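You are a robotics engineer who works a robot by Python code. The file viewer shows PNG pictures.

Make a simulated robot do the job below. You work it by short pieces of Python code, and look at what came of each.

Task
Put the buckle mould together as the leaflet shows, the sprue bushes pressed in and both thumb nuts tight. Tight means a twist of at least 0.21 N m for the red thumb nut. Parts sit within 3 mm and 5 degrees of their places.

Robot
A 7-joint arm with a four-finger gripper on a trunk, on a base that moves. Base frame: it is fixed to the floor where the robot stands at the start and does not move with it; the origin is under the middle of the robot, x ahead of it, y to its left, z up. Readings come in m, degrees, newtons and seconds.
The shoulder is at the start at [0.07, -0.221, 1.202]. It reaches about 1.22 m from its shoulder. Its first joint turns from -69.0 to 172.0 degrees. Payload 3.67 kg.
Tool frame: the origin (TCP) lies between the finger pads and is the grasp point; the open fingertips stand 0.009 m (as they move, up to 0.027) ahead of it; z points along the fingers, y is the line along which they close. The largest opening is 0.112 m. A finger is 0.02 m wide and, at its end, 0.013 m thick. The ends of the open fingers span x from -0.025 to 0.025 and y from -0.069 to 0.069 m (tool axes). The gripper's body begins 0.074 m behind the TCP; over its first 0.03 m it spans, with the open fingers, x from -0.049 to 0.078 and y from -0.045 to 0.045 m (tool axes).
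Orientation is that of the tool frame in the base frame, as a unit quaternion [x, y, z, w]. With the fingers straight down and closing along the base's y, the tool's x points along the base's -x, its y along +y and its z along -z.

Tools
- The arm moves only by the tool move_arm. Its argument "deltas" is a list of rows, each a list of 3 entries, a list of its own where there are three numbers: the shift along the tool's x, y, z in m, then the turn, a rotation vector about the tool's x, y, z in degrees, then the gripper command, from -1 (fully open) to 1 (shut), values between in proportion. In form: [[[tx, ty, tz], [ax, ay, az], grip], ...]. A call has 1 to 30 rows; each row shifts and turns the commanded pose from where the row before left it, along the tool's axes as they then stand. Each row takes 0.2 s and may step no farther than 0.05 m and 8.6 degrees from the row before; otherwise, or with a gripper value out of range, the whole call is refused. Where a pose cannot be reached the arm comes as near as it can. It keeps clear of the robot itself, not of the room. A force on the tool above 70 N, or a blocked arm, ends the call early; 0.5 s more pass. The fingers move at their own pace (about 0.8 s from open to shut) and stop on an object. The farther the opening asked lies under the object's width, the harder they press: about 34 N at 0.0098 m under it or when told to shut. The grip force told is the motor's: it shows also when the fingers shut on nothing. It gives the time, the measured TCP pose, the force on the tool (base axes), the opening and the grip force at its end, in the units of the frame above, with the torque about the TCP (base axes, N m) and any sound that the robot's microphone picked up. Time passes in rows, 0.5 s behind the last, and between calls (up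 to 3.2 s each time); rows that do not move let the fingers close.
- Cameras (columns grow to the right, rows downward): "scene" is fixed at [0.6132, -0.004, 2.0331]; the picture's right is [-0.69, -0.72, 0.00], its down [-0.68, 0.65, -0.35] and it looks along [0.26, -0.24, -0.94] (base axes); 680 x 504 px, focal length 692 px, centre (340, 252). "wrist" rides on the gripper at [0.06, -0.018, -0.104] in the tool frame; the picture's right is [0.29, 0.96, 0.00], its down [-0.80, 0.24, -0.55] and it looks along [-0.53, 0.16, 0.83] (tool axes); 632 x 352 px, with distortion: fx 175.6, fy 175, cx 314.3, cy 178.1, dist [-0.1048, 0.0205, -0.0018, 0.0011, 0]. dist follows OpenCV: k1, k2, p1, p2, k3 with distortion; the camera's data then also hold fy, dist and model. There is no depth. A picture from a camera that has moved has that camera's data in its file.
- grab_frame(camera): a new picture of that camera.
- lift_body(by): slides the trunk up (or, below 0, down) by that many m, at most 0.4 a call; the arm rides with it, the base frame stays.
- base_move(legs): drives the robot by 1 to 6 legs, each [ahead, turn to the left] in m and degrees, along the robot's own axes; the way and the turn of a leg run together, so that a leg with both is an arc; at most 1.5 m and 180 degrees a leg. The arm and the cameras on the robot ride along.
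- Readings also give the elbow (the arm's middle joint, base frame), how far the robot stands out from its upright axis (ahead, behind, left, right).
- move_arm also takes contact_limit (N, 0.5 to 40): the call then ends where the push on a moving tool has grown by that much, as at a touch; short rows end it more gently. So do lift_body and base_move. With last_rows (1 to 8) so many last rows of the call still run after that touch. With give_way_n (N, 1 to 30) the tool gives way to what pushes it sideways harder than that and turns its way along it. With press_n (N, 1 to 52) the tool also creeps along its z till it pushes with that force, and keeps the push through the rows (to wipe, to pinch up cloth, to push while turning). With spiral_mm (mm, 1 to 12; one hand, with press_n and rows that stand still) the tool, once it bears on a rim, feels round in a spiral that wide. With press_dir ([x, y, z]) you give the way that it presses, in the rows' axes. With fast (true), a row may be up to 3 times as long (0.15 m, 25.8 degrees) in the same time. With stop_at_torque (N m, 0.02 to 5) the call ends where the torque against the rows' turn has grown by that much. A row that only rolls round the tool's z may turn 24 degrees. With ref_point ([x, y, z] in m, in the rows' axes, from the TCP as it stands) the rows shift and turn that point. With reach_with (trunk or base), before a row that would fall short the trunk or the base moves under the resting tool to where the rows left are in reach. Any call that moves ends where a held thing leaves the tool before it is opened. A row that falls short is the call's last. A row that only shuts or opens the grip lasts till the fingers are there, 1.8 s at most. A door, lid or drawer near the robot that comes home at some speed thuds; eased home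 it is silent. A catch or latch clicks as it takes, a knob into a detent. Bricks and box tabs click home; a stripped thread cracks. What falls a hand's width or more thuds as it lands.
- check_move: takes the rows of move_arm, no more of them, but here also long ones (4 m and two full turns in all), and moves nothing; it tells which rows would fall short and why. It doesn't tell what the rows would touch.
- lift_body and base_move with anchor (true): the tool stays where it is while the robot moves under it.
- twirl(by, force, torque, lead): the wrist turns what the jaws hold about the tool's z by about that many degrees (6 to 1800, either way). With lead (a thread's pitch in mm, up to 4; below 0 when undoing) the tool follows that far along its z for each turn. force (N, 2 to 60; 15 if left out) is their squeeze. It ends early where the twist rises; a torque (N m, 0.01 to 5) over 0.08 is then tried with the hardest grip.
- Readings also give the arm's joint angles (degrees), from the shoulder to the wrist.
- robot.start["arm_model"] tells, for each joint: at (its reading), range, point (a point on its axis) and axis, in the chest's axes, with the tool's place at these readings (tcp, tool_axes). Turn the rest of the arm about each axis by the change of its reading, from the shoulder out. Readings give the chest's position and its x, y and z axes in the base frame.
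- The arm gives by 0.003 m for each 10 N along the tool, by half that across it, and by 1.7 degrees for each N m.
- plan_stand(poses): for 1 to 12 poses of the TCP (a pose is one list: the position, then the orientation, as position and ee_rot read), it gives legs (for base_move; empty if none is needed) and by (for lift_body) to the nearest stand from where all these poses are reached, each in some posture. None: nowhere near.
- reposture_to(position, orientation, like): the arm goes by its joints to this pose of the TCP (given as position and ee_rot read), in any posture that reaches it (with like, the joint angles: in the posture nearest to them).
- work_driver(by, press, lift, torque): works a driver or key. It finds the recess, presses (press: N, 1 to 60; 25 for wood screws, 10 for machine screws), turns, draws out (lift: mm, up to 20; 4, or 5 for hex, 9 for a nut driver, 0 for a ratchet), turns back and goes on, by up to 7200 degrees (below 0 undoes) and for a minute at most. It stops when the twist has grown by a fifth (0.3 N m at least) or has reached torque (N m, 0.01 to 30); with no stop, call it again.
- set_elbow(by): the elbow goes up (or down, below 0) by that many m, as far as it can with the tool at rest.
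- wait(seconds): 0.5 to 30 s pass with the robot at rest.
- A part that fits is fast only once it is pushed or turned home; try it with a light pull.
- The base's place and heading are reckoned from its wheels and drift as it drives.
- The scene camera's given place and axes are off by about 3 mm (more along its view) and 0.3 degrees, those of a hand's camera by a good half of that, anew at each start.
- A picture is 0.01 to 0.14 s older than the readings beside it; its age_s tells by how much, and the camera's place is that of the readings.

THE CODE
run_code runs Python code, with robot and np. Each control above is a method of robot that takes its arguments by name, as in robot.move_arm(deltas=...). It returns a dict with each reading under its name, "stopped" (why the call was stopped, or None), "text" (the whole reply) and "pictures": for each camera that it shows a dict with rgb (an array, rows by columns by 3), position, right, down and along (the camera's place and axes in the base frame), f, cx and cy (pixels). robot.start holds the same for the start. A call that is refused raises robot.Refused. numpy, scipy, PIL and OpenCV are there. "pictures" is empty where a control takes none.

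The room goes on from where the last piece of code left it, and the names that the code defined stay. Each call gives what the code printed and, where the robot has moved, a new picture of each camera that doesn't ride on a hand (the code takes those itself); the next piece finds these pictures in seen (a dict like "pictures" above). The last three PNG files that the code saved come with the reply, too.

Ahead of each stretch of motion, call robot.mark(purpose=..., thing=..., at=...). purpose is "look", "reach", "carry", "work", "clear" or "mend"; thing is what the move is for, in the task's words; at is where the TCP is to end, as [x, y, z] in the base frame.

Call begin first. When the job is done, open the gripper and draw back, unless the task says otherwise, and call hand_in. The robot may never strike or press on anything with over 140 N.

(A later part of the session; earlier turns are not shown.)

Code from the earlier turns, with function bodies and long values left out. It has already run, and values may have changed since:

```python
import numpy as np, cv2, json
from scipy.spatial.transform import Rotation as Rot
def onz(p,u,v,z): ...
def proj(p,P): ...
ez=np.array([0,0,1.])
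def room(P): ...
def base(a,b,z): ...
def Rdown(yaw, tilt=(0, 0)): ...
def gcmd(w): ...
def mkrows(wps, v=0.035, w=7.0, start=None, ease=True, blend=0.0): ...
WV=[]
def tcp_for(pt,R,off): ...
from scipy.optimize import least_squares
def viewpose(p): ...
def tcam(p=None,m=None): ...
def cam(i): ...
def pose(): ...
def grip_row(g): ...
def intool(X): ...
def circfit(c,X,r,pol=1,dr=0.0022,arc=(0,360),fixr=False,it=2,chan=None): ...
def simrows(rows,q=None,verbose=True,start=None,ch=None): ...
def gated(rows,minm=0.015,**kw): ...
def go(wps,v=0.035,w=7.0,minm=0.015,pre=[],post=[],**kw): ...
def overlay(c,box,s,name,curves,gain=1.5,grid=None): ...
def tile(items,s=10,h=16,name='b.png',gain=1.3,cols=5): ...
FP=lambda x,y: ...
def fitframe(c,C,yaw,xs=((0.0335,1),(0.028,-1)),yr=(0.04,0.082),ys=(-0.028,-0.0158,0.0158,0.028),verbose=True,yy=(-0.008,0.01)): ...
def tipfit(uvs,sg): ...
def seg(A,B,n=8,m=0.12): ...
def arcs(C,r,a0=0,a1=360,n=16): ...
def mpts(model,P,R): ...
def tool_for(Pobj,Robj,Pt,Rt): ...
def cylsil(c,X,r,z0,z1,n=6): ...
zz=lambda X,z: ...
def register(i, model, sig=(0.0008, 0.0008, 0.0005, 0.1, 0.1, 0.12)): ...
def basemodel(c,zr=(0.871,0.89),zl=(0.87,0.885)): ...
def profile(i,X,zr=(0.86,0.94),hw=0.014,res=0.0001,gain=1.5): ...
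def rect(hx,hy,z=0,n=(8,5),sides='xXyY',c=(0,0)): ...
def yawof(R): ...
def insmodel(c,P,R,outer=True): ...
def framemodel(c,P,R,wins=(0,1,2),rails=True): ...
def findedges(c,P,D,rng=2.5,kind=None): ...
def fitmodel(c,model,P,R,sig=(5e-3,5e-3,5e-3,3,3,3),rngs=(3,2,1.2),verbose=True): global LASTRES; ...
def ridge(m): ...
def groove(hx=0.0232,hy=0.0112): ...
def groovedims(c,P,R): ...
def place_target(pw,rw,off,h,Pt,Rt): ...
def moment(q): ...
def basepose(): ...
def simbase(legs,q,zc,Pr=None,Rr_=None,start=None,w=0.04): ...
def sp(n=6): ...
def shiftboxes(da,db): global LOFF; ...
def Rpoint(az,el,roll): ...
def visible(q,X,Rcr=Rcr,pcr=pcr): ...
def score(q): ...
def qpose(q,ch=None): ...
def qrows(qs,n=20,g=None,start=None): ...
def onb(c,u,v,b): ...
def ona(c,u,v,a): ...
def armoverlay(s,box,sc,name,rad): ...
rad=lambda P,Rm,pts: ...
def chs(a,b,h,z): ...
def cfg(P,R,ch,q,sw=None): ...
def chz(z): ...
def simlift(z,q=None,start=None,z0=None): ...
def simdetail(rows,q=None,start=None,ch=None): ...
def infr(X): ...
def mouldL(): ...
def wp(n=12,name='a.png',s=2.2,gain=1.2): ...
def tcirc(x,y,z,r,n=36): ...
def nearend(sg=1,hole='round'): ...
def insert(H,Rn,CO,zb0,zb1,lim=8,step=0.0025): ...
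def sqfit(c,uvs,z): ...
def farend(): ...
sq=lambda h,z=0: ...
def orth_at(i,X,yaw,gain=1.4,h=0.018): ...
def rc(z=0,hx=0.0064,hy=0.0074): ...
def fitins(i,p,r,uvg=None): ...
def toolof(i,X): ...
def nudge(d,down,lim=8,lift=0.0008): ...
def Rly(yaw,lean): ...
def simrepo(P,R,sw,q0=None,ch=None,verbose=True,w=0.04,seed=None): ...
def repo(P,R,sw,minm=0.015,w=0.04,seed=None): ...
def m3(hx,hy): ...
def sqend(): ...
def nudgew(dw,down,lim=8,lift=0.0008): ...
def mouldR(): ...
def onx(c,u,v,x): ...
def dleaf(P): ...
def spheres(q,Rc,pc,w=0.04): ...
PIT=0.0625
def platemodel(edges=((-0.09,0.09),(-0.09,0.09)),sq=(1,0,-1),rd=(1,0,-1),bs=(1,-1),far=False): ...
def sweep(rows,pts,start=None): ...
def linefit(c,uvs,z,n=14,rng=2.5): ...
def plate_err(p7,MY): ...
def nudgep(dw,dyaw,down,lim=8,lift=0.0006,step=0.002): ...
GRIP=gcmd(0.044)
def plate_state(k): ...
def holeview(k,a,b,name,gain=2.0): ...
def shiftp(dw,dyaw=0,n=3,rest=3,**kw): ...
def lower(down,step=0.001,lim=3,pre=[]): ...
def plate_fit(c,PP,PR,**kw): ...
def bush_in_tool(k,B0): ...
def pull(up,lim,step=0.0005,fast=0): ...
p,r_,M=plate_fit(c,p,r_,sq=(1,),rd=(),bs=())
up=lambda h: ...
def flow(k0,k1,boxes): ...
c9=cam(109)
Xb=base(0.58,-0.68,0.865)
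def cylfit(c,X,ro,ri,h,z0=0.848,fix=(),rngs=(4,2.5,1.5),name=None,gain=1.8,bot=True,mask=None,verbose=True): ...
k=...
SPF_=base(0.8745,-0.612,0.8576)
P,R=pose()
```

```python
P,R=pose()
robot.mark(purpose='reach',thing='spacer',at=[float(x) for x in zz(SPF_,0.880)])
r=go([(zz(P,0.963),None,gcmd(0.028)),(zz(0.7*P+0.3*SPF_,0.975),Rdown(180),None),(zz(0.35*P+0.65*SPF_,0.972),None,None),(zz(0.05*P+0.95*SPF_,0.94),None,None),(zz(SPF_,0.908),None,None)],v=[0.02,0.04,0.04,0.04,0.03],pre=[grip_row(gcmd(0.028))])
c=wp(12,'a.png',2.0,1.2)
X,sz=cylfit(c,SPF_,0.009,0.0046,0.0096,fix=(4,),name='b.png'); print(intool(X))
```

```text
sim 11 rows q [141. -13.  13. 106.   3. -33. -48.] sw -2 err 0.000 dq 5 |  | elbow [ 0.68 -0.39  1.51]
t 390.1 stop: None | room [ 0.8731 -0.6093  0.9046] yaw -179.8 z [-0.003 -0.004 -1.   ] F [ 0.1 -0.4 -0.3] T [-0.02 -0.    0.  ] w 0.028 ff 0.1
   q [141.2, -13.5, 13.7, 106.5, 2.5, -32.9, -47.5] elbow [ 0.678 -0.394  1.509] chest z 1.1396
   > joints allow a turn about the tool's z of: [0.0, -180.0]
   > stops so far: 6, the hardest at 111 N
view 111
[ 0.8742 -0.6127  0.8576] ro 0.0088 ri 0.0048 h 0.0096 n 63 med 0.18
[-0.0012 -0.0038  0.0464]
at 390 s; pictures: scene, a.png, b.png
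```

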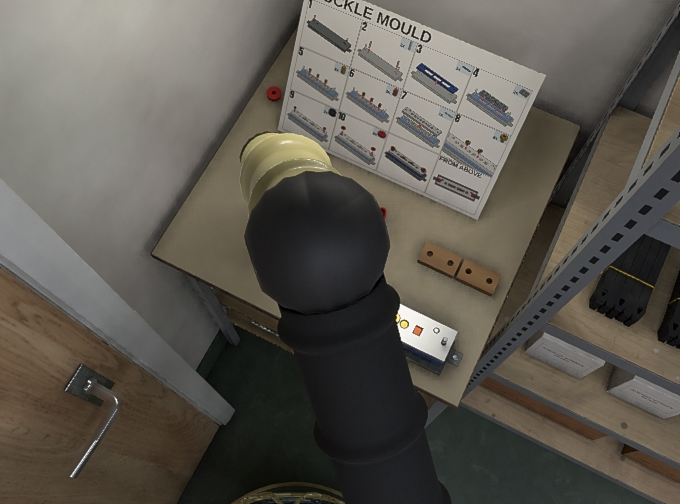

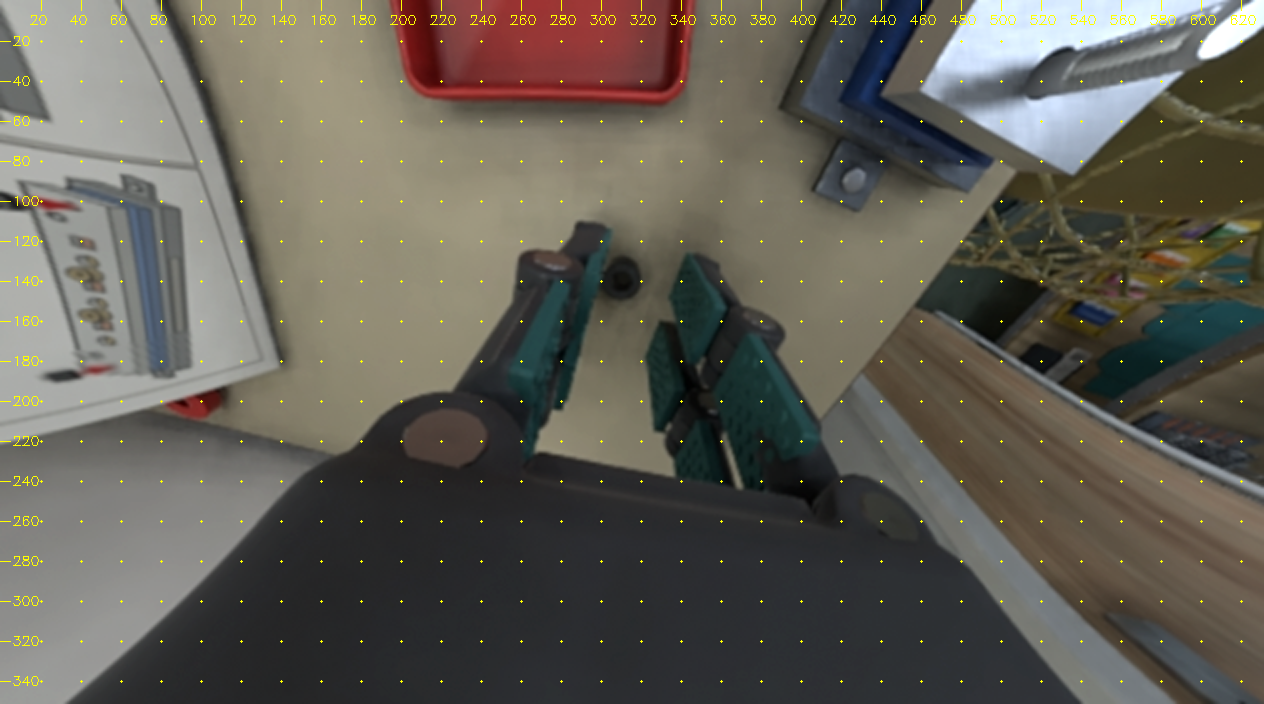

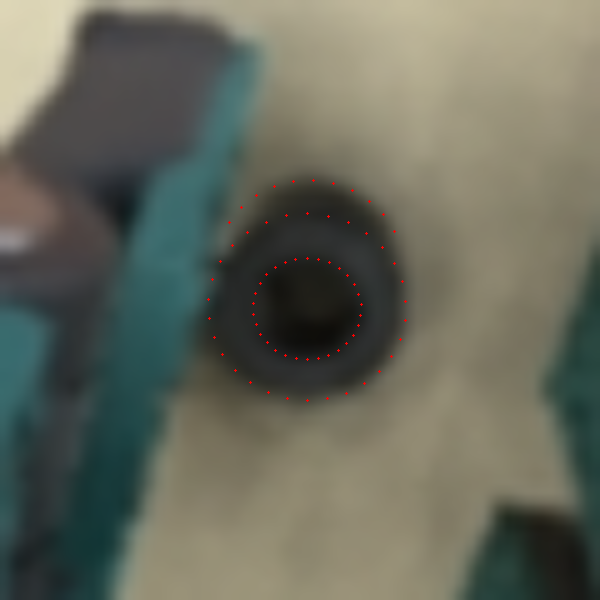

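```python
SPF_=X.copy()
P,R=pose()
r=go([(zz(SPF_,0.893),None,None),(zz(SPF_,0.8800),None,gcmd(0.025))],v=0.012,minm=0.005,contact_limit=8)
c=wp(12,'a.png',2.0,1.2)
X,sz=cylfit(c,SPF_,0.009,0.0046,0.0096,fix=(4,),name='b.png',gain=2.5); print(intool(X))
```

```text
sim 4 rows q [139. -14.  13. 106.   2. -31. -48.] sw -2 err 0.000 dq 1 |  | elbow [ 0.69 -0.41  1.49]
t 391.5 stop: None | room [ 0.8747 -0.614   0.8813] yaw -179.8 z [-0.003 -0.004 -1.   ] F [-0.6  0.3  1.1] T [ 0.    0.01 -0.01] w 0.0247 ff 0.1
   q [138.6, -13.8, 13.2, 105.6, 2.1, -31.4, -47.4] elbow [ 0.686 -0.406  1.494] chest z 1.1396
   > joints allow a turn about the tool's z of: [0.0, -180.0]
   > stops so far: 6, the hardest at 111 N
view 112
[ 0.875  -0.6122  0.8576] ro 0.0091 ri 0.0045 h 0.0096 n 64 med 0.18
[0.0003 0.0011 0.0236]
at 391 s; pictures: scene, a.png, b.png
```

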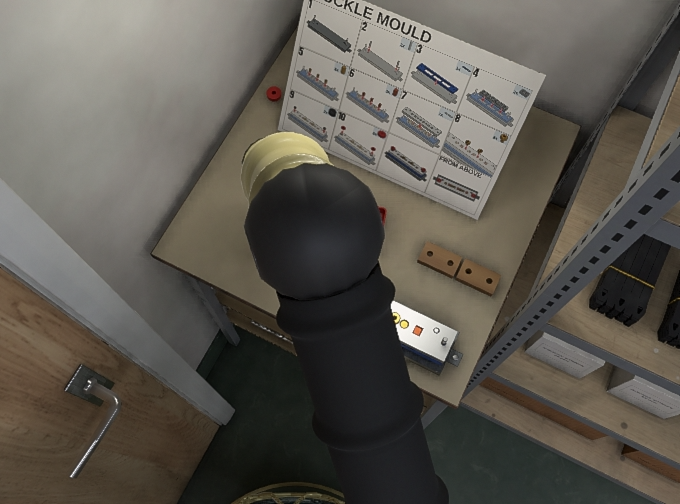

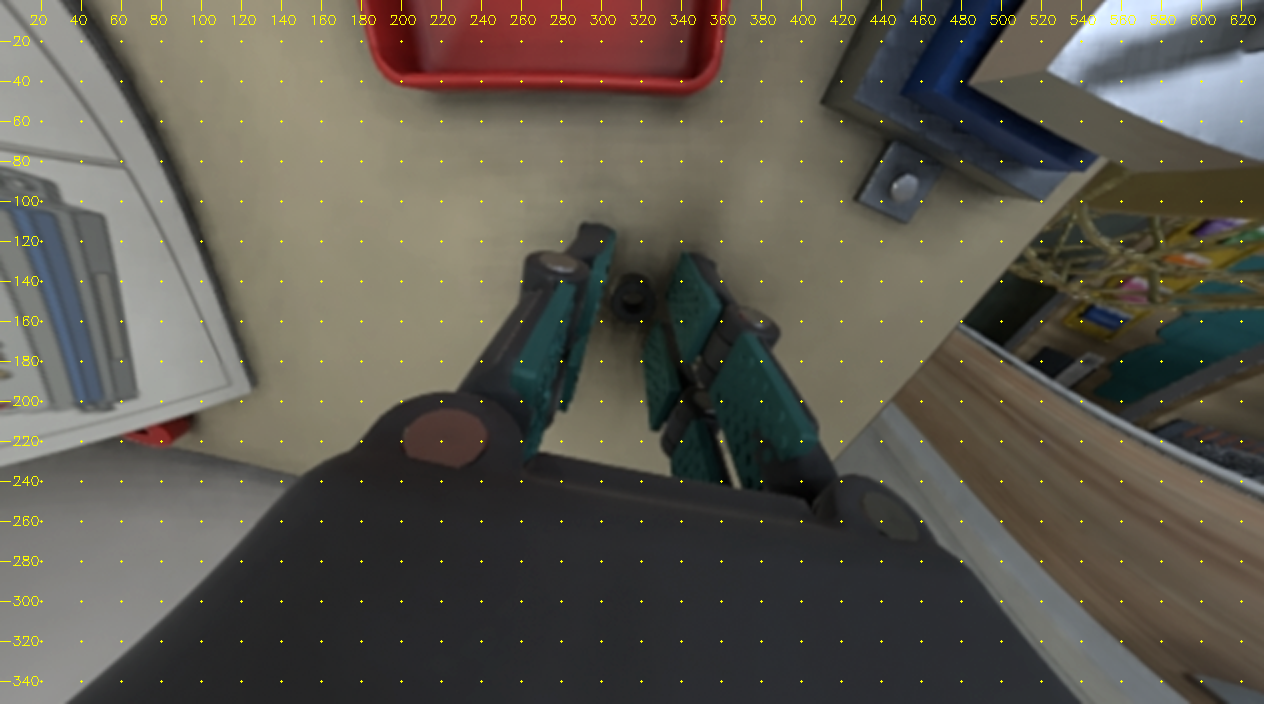

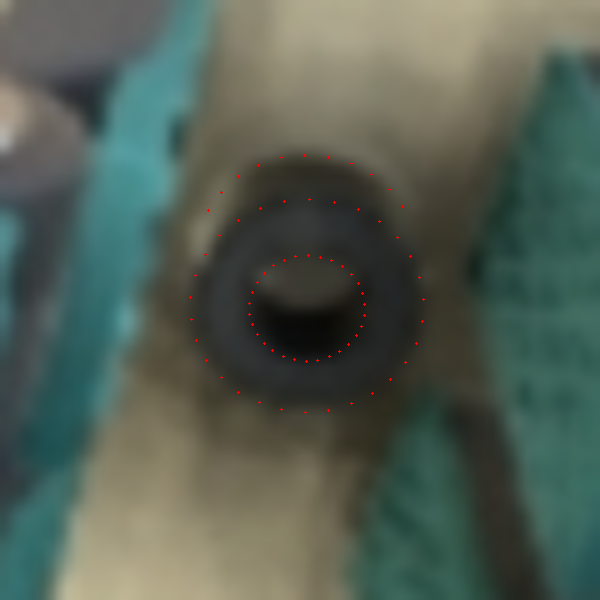

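```python
d=np.array([0.0006,0.0008,0.0018])
rows=[[[float(x) for x in d],[0,0,0],gcmd(0.020)],grip_row(gcmd(0.013)),grip_row(gcmd(0.007))]
r=gated(rows,minm=0.005,contact_limit=12)
c=wp(12,'a.png',2.0,1.2)
def ring_in_tool(k,B0,ro,ri,name='b.png',gain=2.5):
    # held ring: fit bore and the free parts of the outer rim in the tool frame
    ct=tcam(WV[k]); m=arcs([0,0,0],ri,n=24)+arcs([0,0,0],ro,150,215,n=6)
    q,rr=fitmodel(ct,m,np.array(B0),Rot.identity(),sig=(2e-3,2e-3,1e-6,.001,.001,.001),rngs=(2,1.5,1.2))
    M=q+np.array([x[0] for x in m]); u,v=proj(ct,q[None])[0].astype(int)
    overlay(ct,(u-30,v-35,u+30,v+25),10,name,[(ct,M,(255,0,0))],gain=gain); print('ring in tool',q.round(4)); return q
P,R=pose(); SO=ring_in_tool(len(WV)-1,[-0.0004,0,P[2]-0.8576],0.009,0.0046)
```

```text
sim 3 rows q [139. -14.  13. 106.   2. -31. -47.] sw -1 err 0.000 dq 0 |  | elbow [ 0.69 -0.41  1.49]
t 392.4 stop: None | room [ 0.8748 -0.613   0.8795] yaw -179.6 z [-0.006  0.001 -1.   ] F [-0.1  0.6 -0.1] T [ 0.03 -0.01  0.02] w 0.0131 ff 16.9
   q [138.6, -13.8, 13.2, 105.8, 2.1, -31.1, -47.4] elbow [ 0.684 -0.412  1.495] chest z 1.1396
   > mean force: [0.24, 0.1, 0.29]
   > joints allow a turn about the tool's z of: [0.0, -180.0]
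   > stops so far: 6, the hardest at 111 N
view 113
fit d mm [-0.35  0.49  0.  ] deg [-0.  0. -0.] n 22 / 30 med px 0.22
ring in tool [-0.0007  0.0005  0.0216]
at 392 s; pictures: scene, a.png, b.png
```

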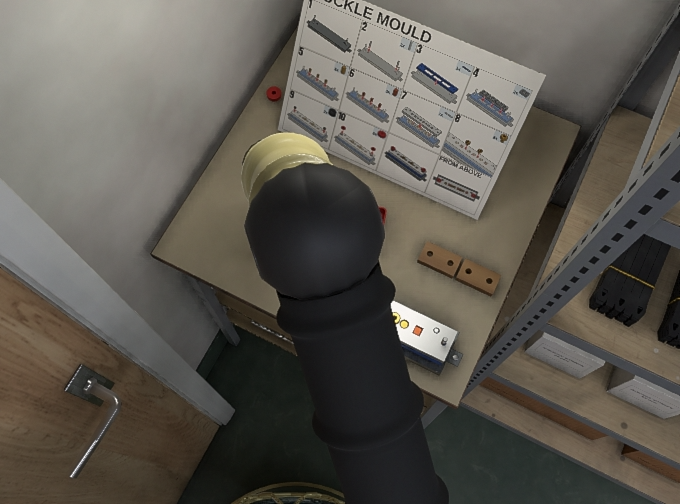

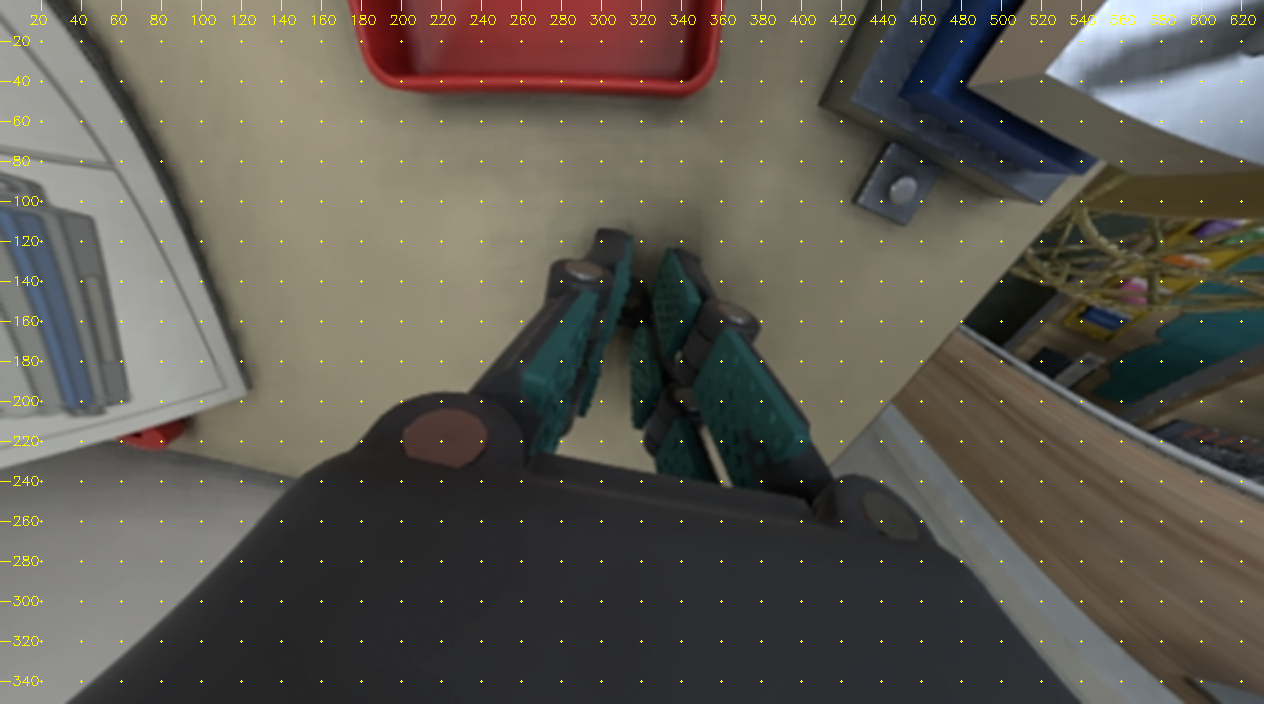

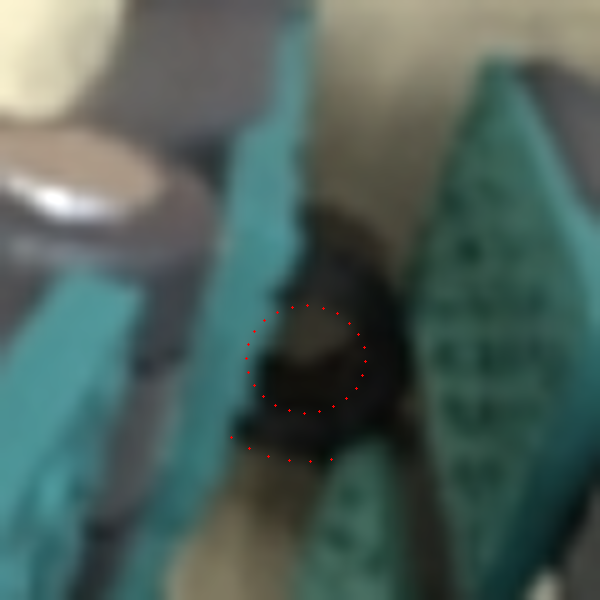

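```python
SO=np.array([-0.0004,0,0.0216])
SL=p+r_.apply([-0.1208,0,0]); SR=p+r_.apply([0.1208,0,0]); print(room(SL),room(SR))
P,R=pose()
robot.mark(purpose='carry',thing='spacer',at=[float(x) for x in zz(SL,0.937)])
H=zz(SL+base(0.030,-0.002,0),0.974)
r=go([(zz(P,0.90),None,None),(zz(0.75*P+0.25*H,0.955),Rdown(179.5),None),(H,None,None)],v=[0.015,0.035,0.03])
c=wp(12,'a.png',2.0,1.2)
tile([(len(WV)-1,zz(SL,0.92))],s=12,h=30,name='b.png',cols=1)
```

```text
[ 0.7745 -0.5342  0.9063] [ 0.5329 -0.5309  0.9063]
sim 7 rows q [154. -10.  16. 121.   3. -32. -47.] sw -2 err 0.000 dq 4 |  | elbow [ 0.61 -0.33  1.58]
t 394.2 stop: None | room [ 0.8058 -0.5372  0.9718] yaw 179.6 z [-0.003 -0.004 -1.   ] F [ 1.   0.2 -0.2] T [ 0.    0.   -0.01] w 0.0131 ff 17.3
   q [154.1, -10.3, 16.3, 120.6, 3.0, -31.8, -47.1] elbow [ 0.611 -0.327  1.585] chest z 1.1397
   > joints allow a turn about the tool's z of: [20.0, -180.0]
   > stops so far: 6, the hardest at 111 N
view 114
at 394 s; pictures: scene, a.png, b.png
```

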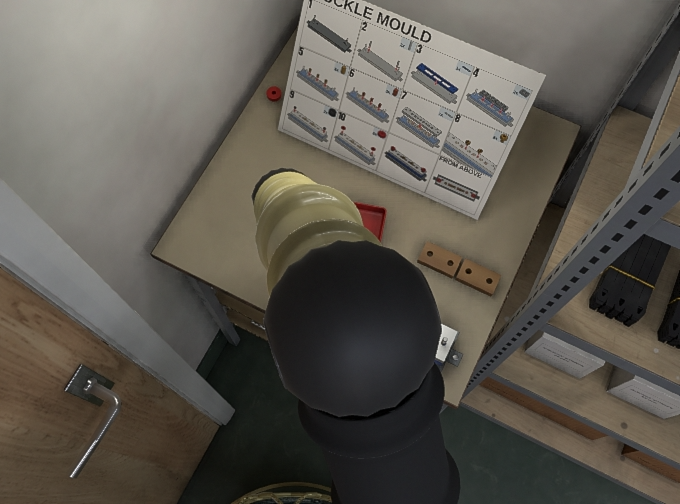

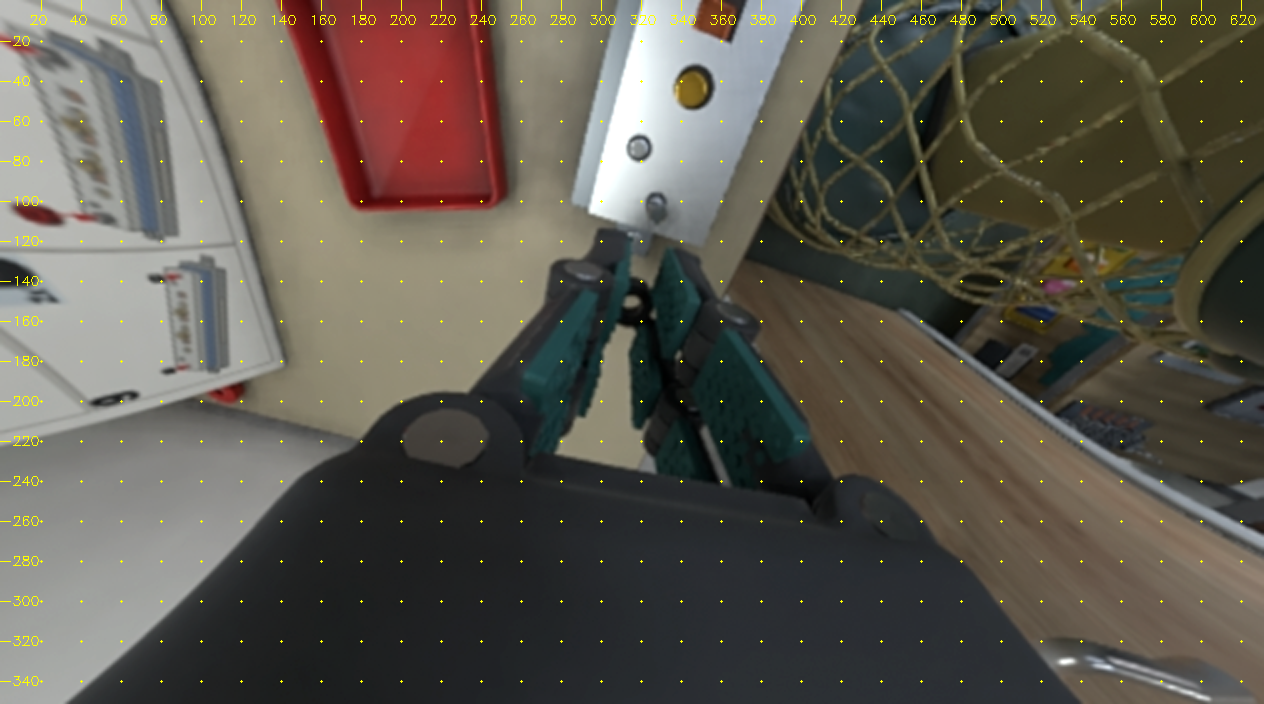

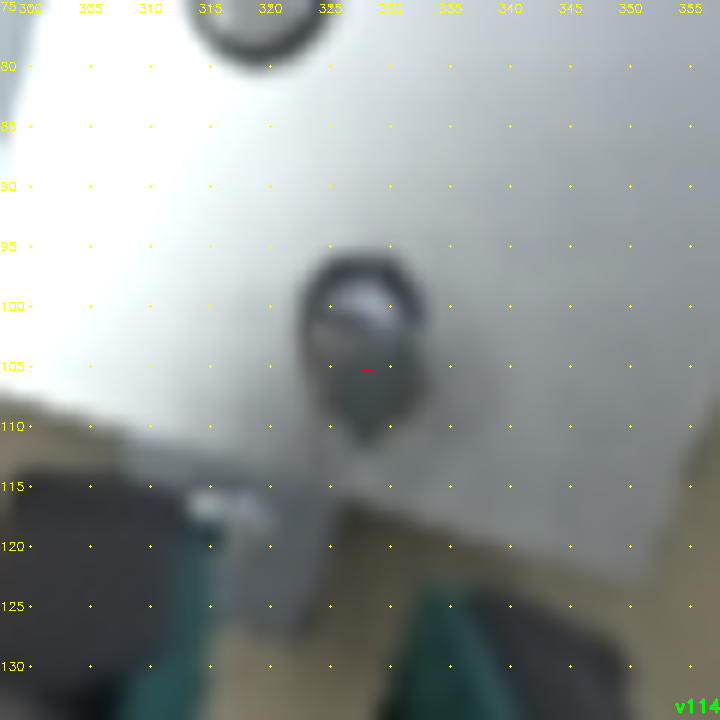

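```python
k=len(WV)-1
mL=arcs([-PIT-0.01255,0,0],0.00775,n=16)+rect(0.0069,0.0078,n=(3,3),c=(-PIT+0.0126,0))+seg([-0.125,0.028,0],[-0.07,0.028,0],8,0)
pL,rL=fitmodel(c,mL,p,r_,sig=(3e-3,3e-3,0.4e-3,0.01,0.01,0.15),rngs=(4,3,2,1.2)); print(room(pL).round(4),yawof(rL))
Xp,rp,e=circfit(c,pL+rL.apply([-0.102,-0.0137,0]),0.0055,pol=1,dr=0.0015,it=3); print('pin hole',rL.inv().apply(Xp-pL).round(4),rp)
Xs,rs,e=circfit(c,pL+rL.apply([-0.1208,0,0]),0.0047,pol=1,dr=0.0015,it=3,arc=(90,280)); print('stud hole',rL.inv().apply(Xs-pL).round(4),rs,room(Xs))
S0=pL+rL.apply([-0.1208,0,0]); pts=lambda m:np.array([x[0] for x in m])
overlay(c,(305,60,350,125),16,'b.png',[(c,S0+pts(arcs([0,0,0],0.0046,n=20)),(255,0,0)),(c,zz(S0,0.931)+pts(arcs([0,0,0],0.004,n=20)),(0,255,0)),(c,Xp+pts(arcs([0,0,0],rp,n=20)),(255,0,0))],gain=1.3)
SO2=ring_in_tool(k,SO,0.009,0.0046,name='a.png',gain=2)
```

```text
fit d mm [ 2.01 -0.04 -0.04] deg [-0.    0.    0.04] n 32 / 36 med px 0.18
[ 0.6517 -0.5325  0.9063] 179.16351872417502
pin hole [-0.1026 -0.0141 -0.    ] 0.005151476271897006
stud hole [-0.1218  0.0001 -0.    ] 0.004830108805877567 [ 0.7735 -0.5342  0.9063]
fit d mm [0.18 0.23 0.  ] deg [-0.  0. -0.] n 26 / 30 med px 0.18
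ring in tool [-0.0002  0.0002  0.0216]
at 394 s; pictures: b.png, a.png
```

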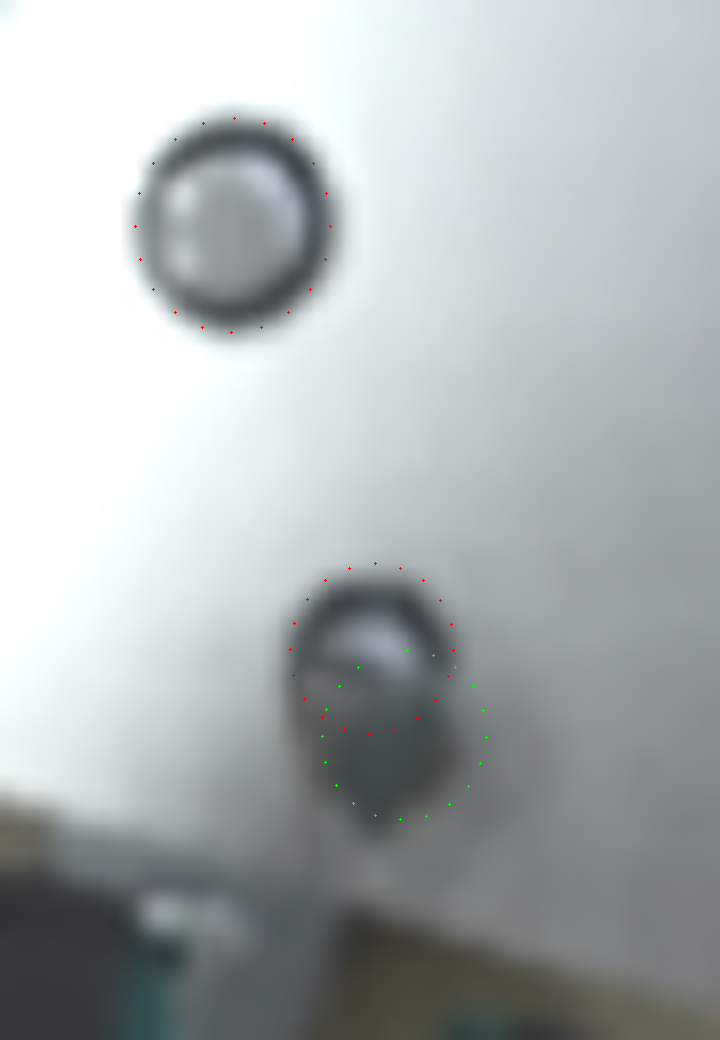

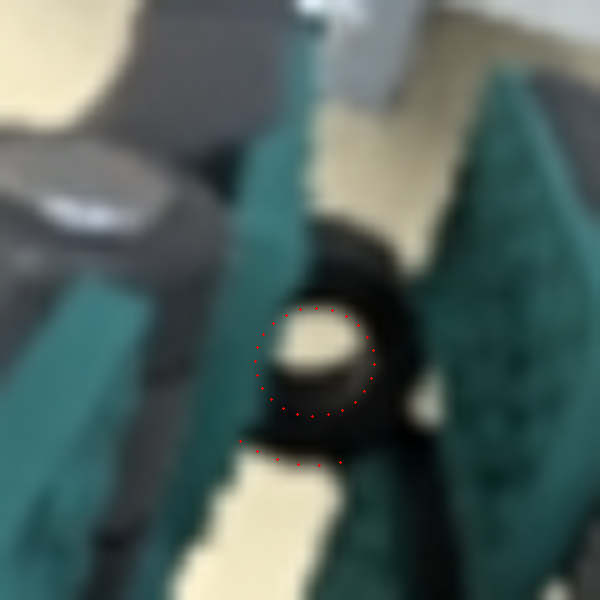

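```python
def stretch(k,box,s,name,curves,lo=None,hi=None):
    ck=cam(k); x0,y0,x1,y1=box; im=ck['flt'][y0:y1,x0:x1]
    lo=np.percentile(im,1) if lo is None else lo; hi=np.percentile(im,70) if hi is None else hi
    cc=dict(ck); cc['flt']=(ck['flt']-lo)*255/(hi-lo); overlay(cc,box,s,name,[(ck,P_,col) for P_,col in curves],gain=1)
S1=pL+rL.apply([-0.1218,-0.0005,0])
stretch(k,(315,90,342,120),28,'a.png',[(Xs+pts(arcs([0,0,0],rs,n=20)),(255,0,0)),(zz(S1,0.931)+pts(arcs([0,0,0],0.004,n=20)),(0,255,0)),(zz(S1,0.9063)+pts(arcs([0,0,0],0.004,n=20)),(0,255,255))],lo=50,hi=150)
c1=cam(111); Xs1,rs1,e=circfit(c1,zz(S1,0.9063),0.0048,pol=1,dr=0.002,it=3,arc=(140,340),fixr=True); print(room(Xs1))
overlay(c1,(505,0,632,70),10,'b.png',[(c1,Xs1+pts(arcs([0,0,0],0.0048,n=20)),(255,0,0)),(c1,zz(Xs1,0.931)+pts(arcs([0,0,0],0.004,n=20)),(0,255,0)),(c1,zz(Xs1,0.913)+pts(arcs([0,0,0],0.004,n=20)),(0,255,255))],gain=1)
```

```text
[ 0.7729 -0.5335  0.9063]
at 394 s; pictures: a.png, b.png
```

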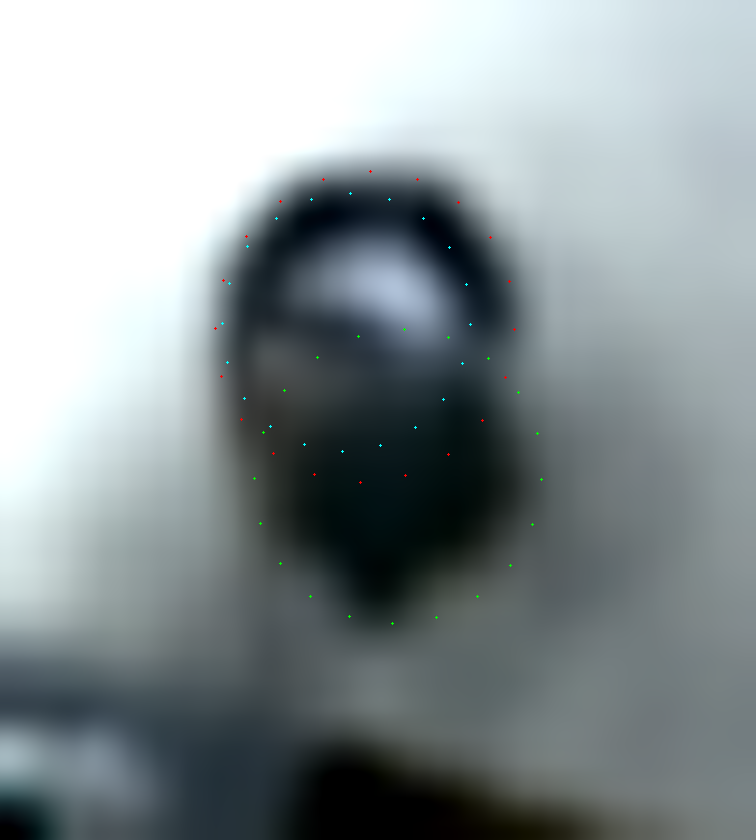

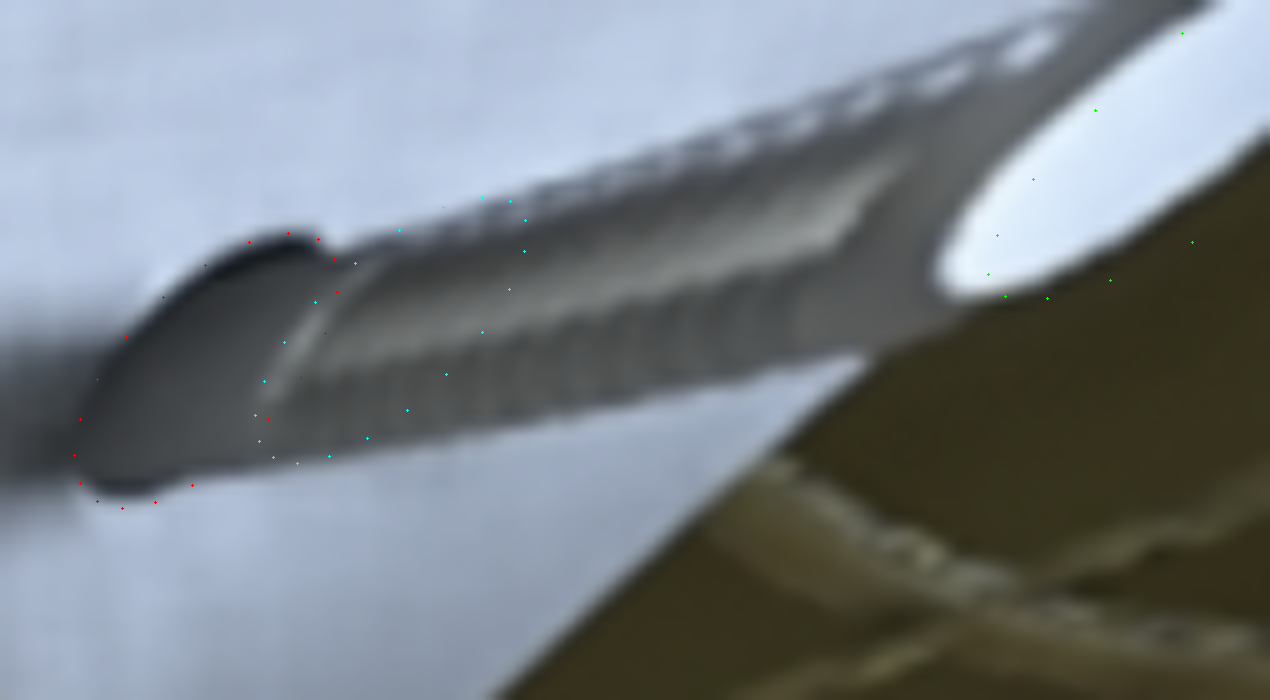

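```python
SLp=np.array([-0.1219,-0.0005,0]); SO=np.array([-0.0003,0.0001,0.0216]); CO=SO+[0,0,0.0096]
S1=pL+rL.apply(SLp)
P,R=pose(); H=tcp_for(zz(S1,0.9355),R,CO)
r=go([(zz(H,P[2]-0.002),None,None),(H,None,None)],v=0.012)
c=wp(12,'a.png',2.0,1.2); k=len(WV)-1
mL2=arcs([-PIT-0.01255,0,0],0.00775,n=16)+rect(0.0069,0.0078,n=(3,3),c=(-PIT+0.0126,0))+seg([-0.09,0.028,0],[-0.04,0.028,0],8,0)
def leftfit(c,m=None):
    global pL,rL
    pL,rL=fitmodel(c,m or mL2,pL,rL,sig=(3e-3,3e-3,0.4e-3,0.01,0.01,0.1),rngs=(4,3,2,1.2)); S=pL+rL.apply(SLp); P,R=pose(); Bt=P+R.apply(CO)
    print('stud',room(S).round(4),'held bottom',room(Bt).round(4),'d mm',(room(S-Bt)[:2]*1e3).round(2)); return S,zz(S-Bt,0)
S1,dw=leftfit(c)
overlay(c,(280,20,380,180),6,'b.png',[(c,pL+rL.apply(pts(mL2)),(255,0,0)),(c,zz(S1,0.931)+pts(arcs([0,0,0],0.0033,n=12)),(0,255,0))],gain=1.6)
```

```text
sim 5 rows q [155.  -8.  15. 124.   2. -29. -49.] sw -1 err 0.000 dq 1 |  | elbow [ 0.6  -0.33  1.59]
t 395.8 stop: None | room [ 0.7719 -0.5348  0.9673] yaw 179.4 z [ 0.002 -0.002 -1.   ] F [-0.3 -0.1 -0.5] T [ 0.04  0.02 -0.01] w 0.0131 ff 17.4
   q [154.9, -8.6, 14.6, 124.0, 2.5, -29.5, -48.9] elbow [ 0.596 -0.329  1.587] chest z 1.1391
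   > joints allow a turn about the tool's z of: [30.0, -180.0]
   > stops so far: 6, the hardest at 111 N
view 115
fit d mm [-0.06 -0.27 -0.1 ] deg [-0.   -0.    0.02] n 36 / 36 med px 0.12
stud [ 0.7737 -0.5351  0.9064] held bottom [ 0.773  -0.5342  0.9363] d mm [ 0.63 -0.94]
at 396 s; pictures: scene, a.png, b.png
```

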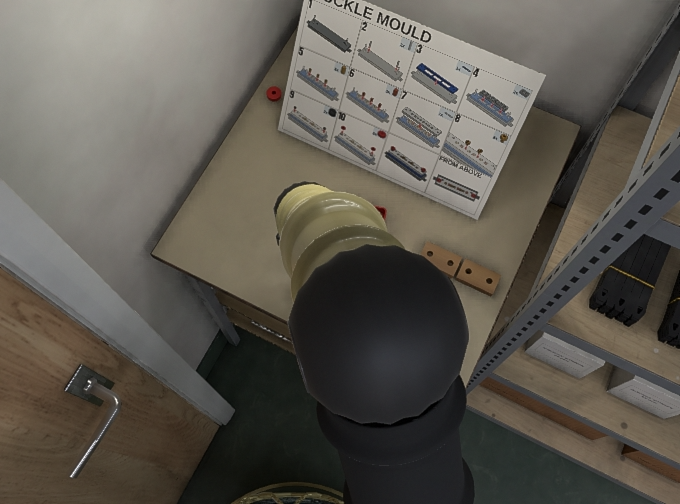

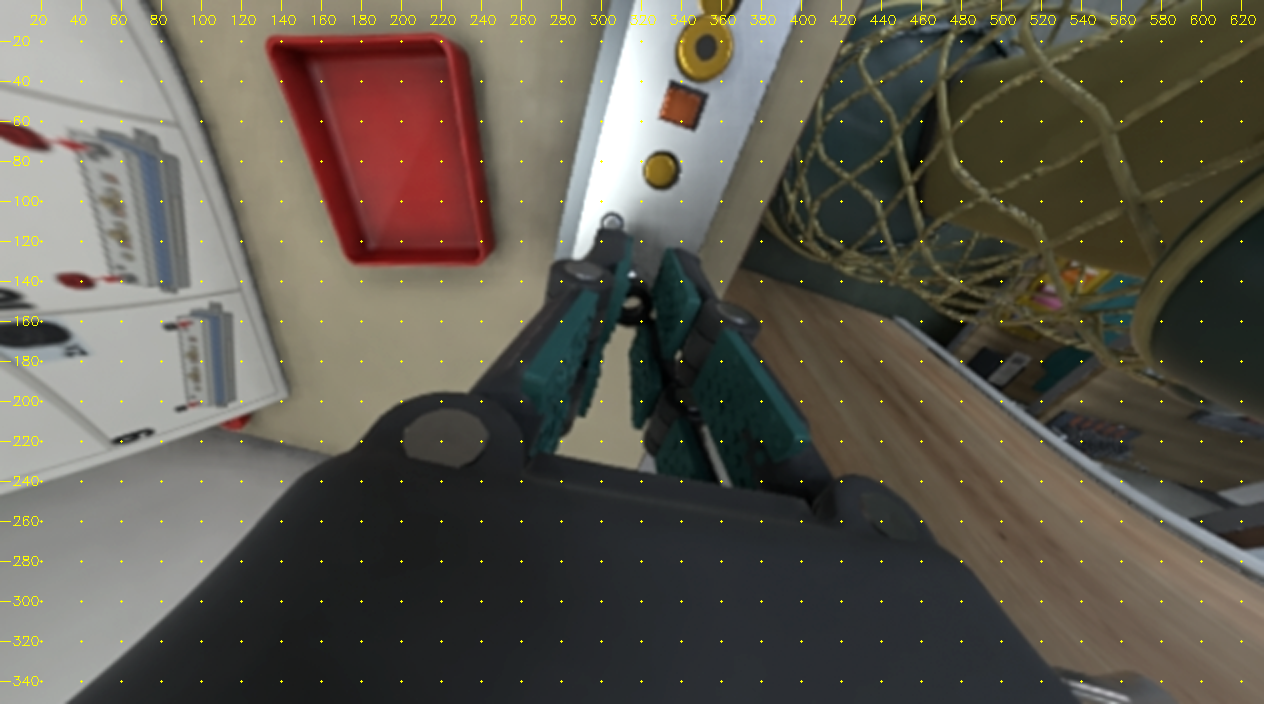

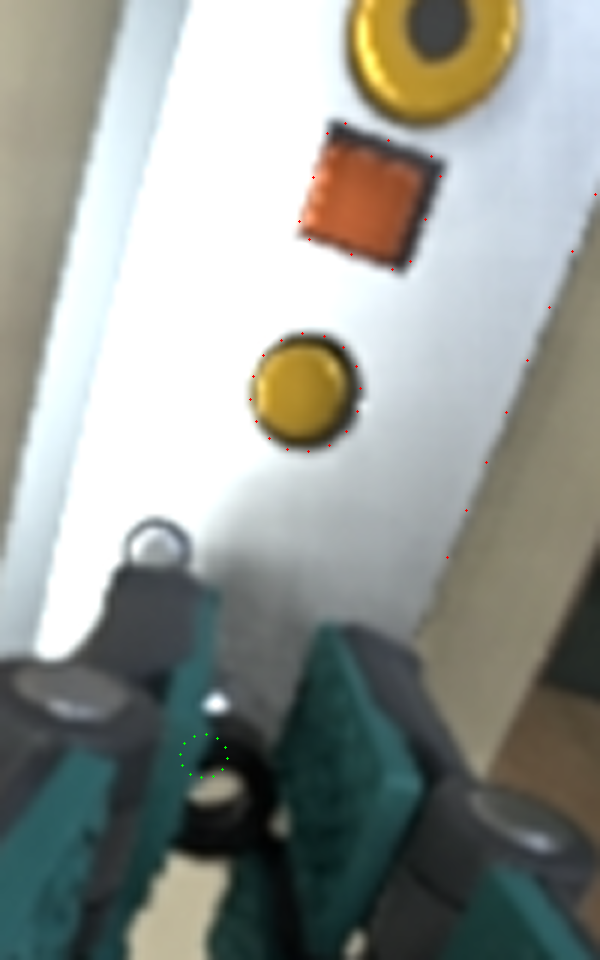

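```python
P,R=pose(); d=R.inv().apply(dw-0.002*ez)
r=lower(0.030,0.002,5,pre=[[[float(x) for x in d],[0,0,0],GRIP]])
c=wp(12,'a.png',2.0,1.2); S1,dw=leftfit(c)
```

```text
sim 16 rows q [152.  -9.  14. 124.   2. -26. -49.] sw -1 err 0.000 dq 0 |  | elbow [ 0.61 -0.35  1.57]
t 398.8 stop: stopped in row 13: the force on the tool changed by as much as was asked; the commanded pose now lies on the row's line, as far along as the tool got | room [ 0.7728 -0.536   0.9453] yaw 179.4 z [ 0.002 -0.002 -1.   ] F [0.7 0.9 0.4] T [-0.   -0.03 -0.01] w 0.0131 ff 17.5
   q [152.5, -9.0, 14.3, 124.0, 2.3, -27.1, -48.8] elbow [ 0.608 -0.345  1.578] chest z 1.1392
   > joints allow a turn about the tool's z of: [30.0, -180.0]
   > stops so far: 6, the hardest at 111 N
   > stopped in row 13: the force on the tool changed by as much as was asked; the commanded pose now lies on the row's line, as far along as the tool got
view 116
fit d mm [ 0.78  0.15 -0.2 ] deg [-0.   -0.    0.01] n 36 / 36 med px 0.15
stud [ 0.7729 -0.535   0.9066] held bottom [ 0.7731 -0.536   0.9137] d mm [-0.23  0.97]
at 399 s; pictures: scene, a.png
```

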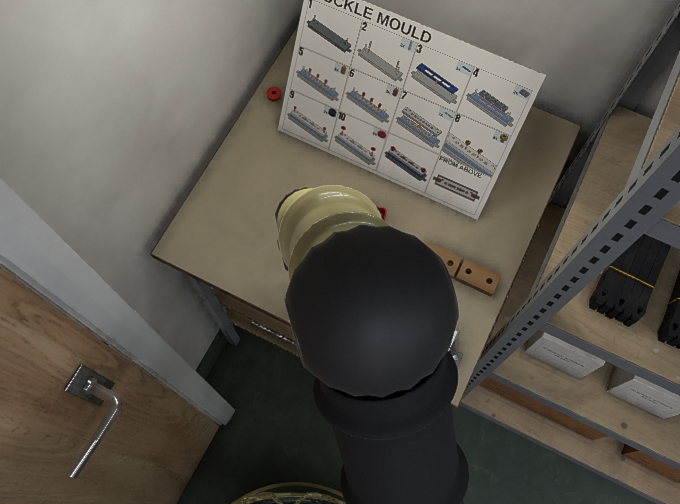

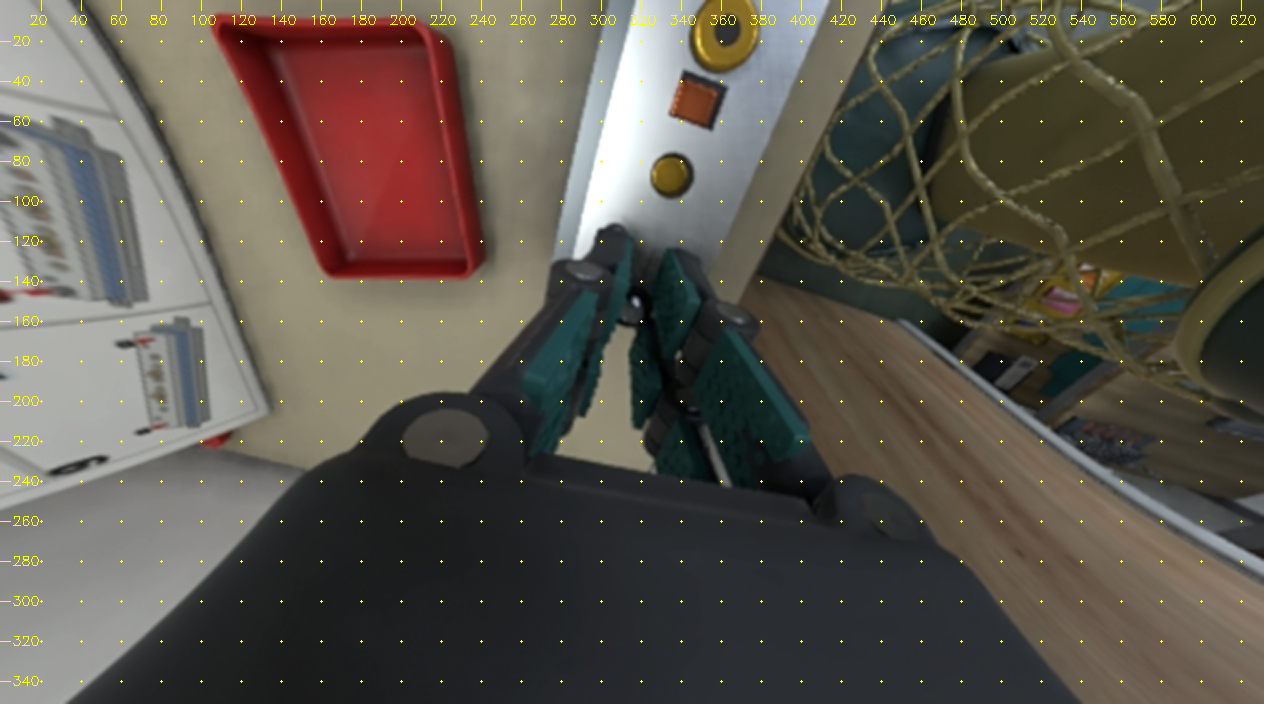

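```python
r=nudgep(dw*0.9,0,0.010,lim=5,lift=0.0004,step=0.0015)
c=wp(12,'a.png',2.0,1.2); S1,dw=leftfit(c)
```

```text
sim 10 rows q [151.  -9.  14. 124.   2. -26. -49.] sw -1 err 0.000 dq 0 |  | elbow [ 0.61 -0.35  1.57]
t 401.7 stop: stopped in row 10: the force on the tool changed by as much as was asked; the commanded pose now lies on the row's line, as far along as the tool got | room [ 0.7729 -0.537   0.9373] yaw 179.4 z [ 0.001 -0.004 -1.   ] F [-0.9  1.   0.3] T [ 0.   -0.02 -0.01] w 0.0131 ff 17.5
   q [151.7, -9.1, 14.2, 124.1, 2.2, -26.1, -48.7] elbow [ 0.613 -0.348  1.572] chest z 1.1392
   > joints allow a turn about the tool's z of: [30.0, -180.0]
   > stops so far: 6, the hardest at 111 N
   > stopped in row 10: the force on the tool changed by as much as was asked; the commanded pose now lies on the row's line, as far along as the tool got
view 117
fit d mm [-0.67 -0.23 -0.25] deg [-0.   -0.    0.01] n 36 / 36 med px 0.19
stud [ 0.7735 -0.5353  0.9068] held bottom [ 0.7735 -0.5358  0.9061] d mm [0.05 0.51]
at 402 s; pictures: scene, a.png
```

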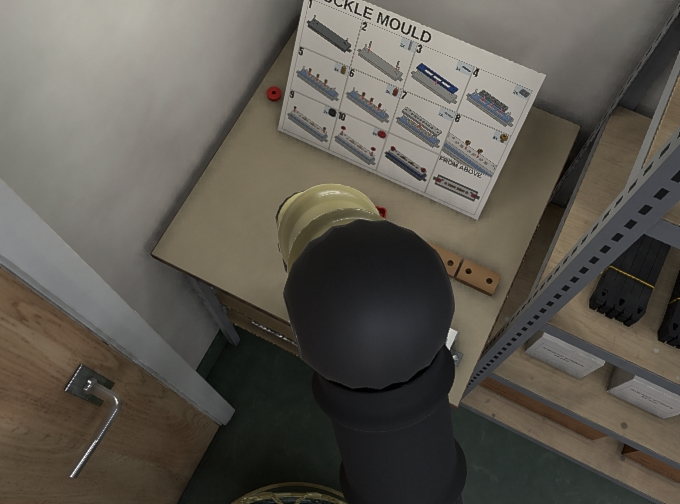

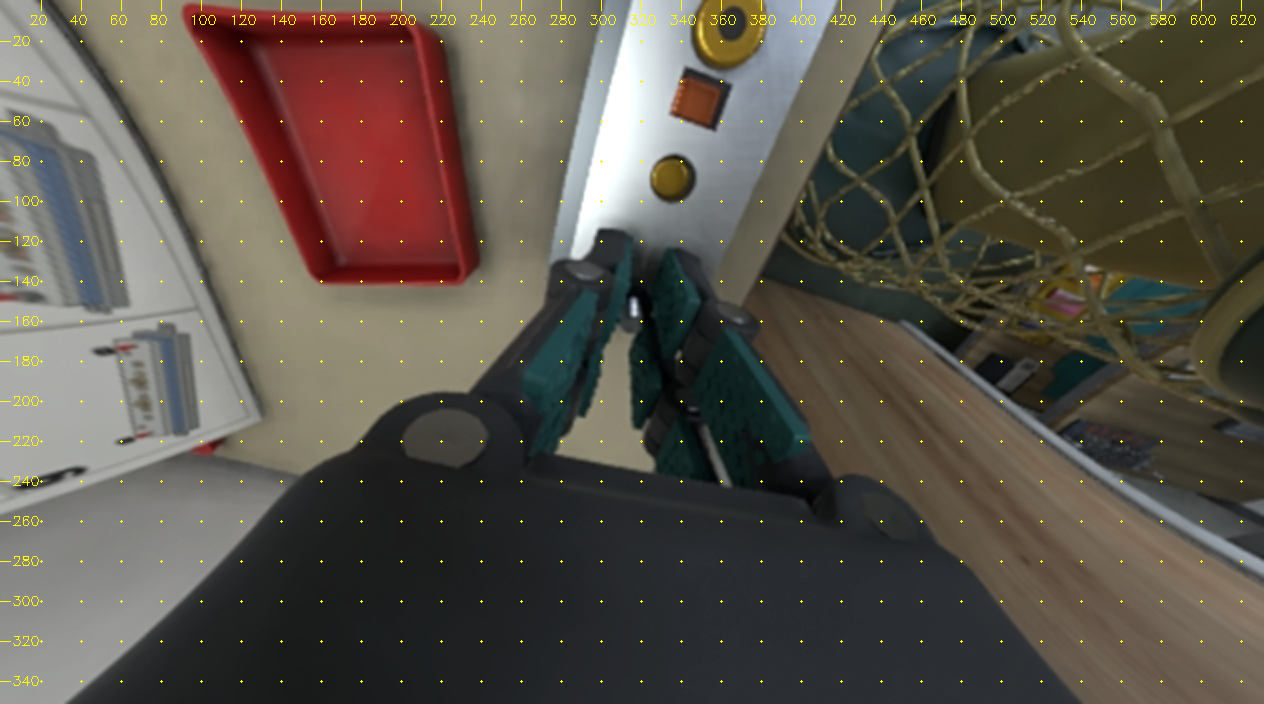

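```python
SPB=base(0.637,-1.024,0.8576)
L=[]
for k in range(len(WV)):
    ck=cam(k); uv=proj(ck,np.array([SPB]))[0]; d=np.linalg.norm(SPB-ck['position']); al=np.dot(SPB-ck['position'],ck['along'])
    if 5<uv[0]<627 and 5<uv[1]<347 and al>0.3*d and room(ck['position'])[1]<-0.95: L.append(k); print(k,uv.round(0),round(d,3),room(ck['position']).round(3),WV[k]['st']['robot x, y, heading'],WV[k]['st']['joint angles'])
tile([(k,SPB) for k in L[-10:]],s=5,h=30,name='a.png',gain=1.8,cols=5)
```

```text
2 [323. 137.] 0.46 [ 0.536 -0.984  1.305] [0.5417, 0.3936, -9.8] [151.0, 35.0, -56.4, 67.4, 10.4, -46.9, -124.7]
38 [341.  46.] 0.41 [ 0.684 -1.01   1.264] [0.6136, 0.1552, -48.3] [140.4, 5.6, 5.5, 71.5, -11.9, -62.9, -62.5]
47 [284. 240.] 0.302 [ 0.88  -1.008  1.035] [0.641, 0.1183, -26.0] [136.0, 17.4, -14.0, 88.5, -3.2, -44.6, 115.6]
48 [276. 263.] 0.284 [ 0.886 -1.013  0.995] [0.6409, 0.1183, -26.0] [132.2, 17.7, -13.2, 87.1, -2.4, -42.5, 115.2]
52 [271. 282.] 0.392 [ 0.963 -1.005  1.074] [0.5456, 0.1804, -43.2] [110.6, -1.0, 3.6, 37.4, 6.1, -68.4, 117.4]
53 [272. 281.] 0.388 [ 0.957 -1.004  1.076] [0.6397, 0.1118, -17.6] [141.7, 24.5, -16.0, 89.6, 1.7, -42.1, 113.8]
54 [259. 334.] 0.411 [ 1.023 -1.012  0.999] [0.6397, 0.1119, -17.6] [130.8, 21.9, -11.7, 82.8, 4.7, -40.8, 115.7]
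55 [285. 237.] 0.299 [ 0.846 -1.005  1.071] [0.5427, 0.2084, -44.2] [114.4, 5.0, 3.3, 45.4, 3.1, -65.5, 112.0]
at 402 s; pictures: a.png
```

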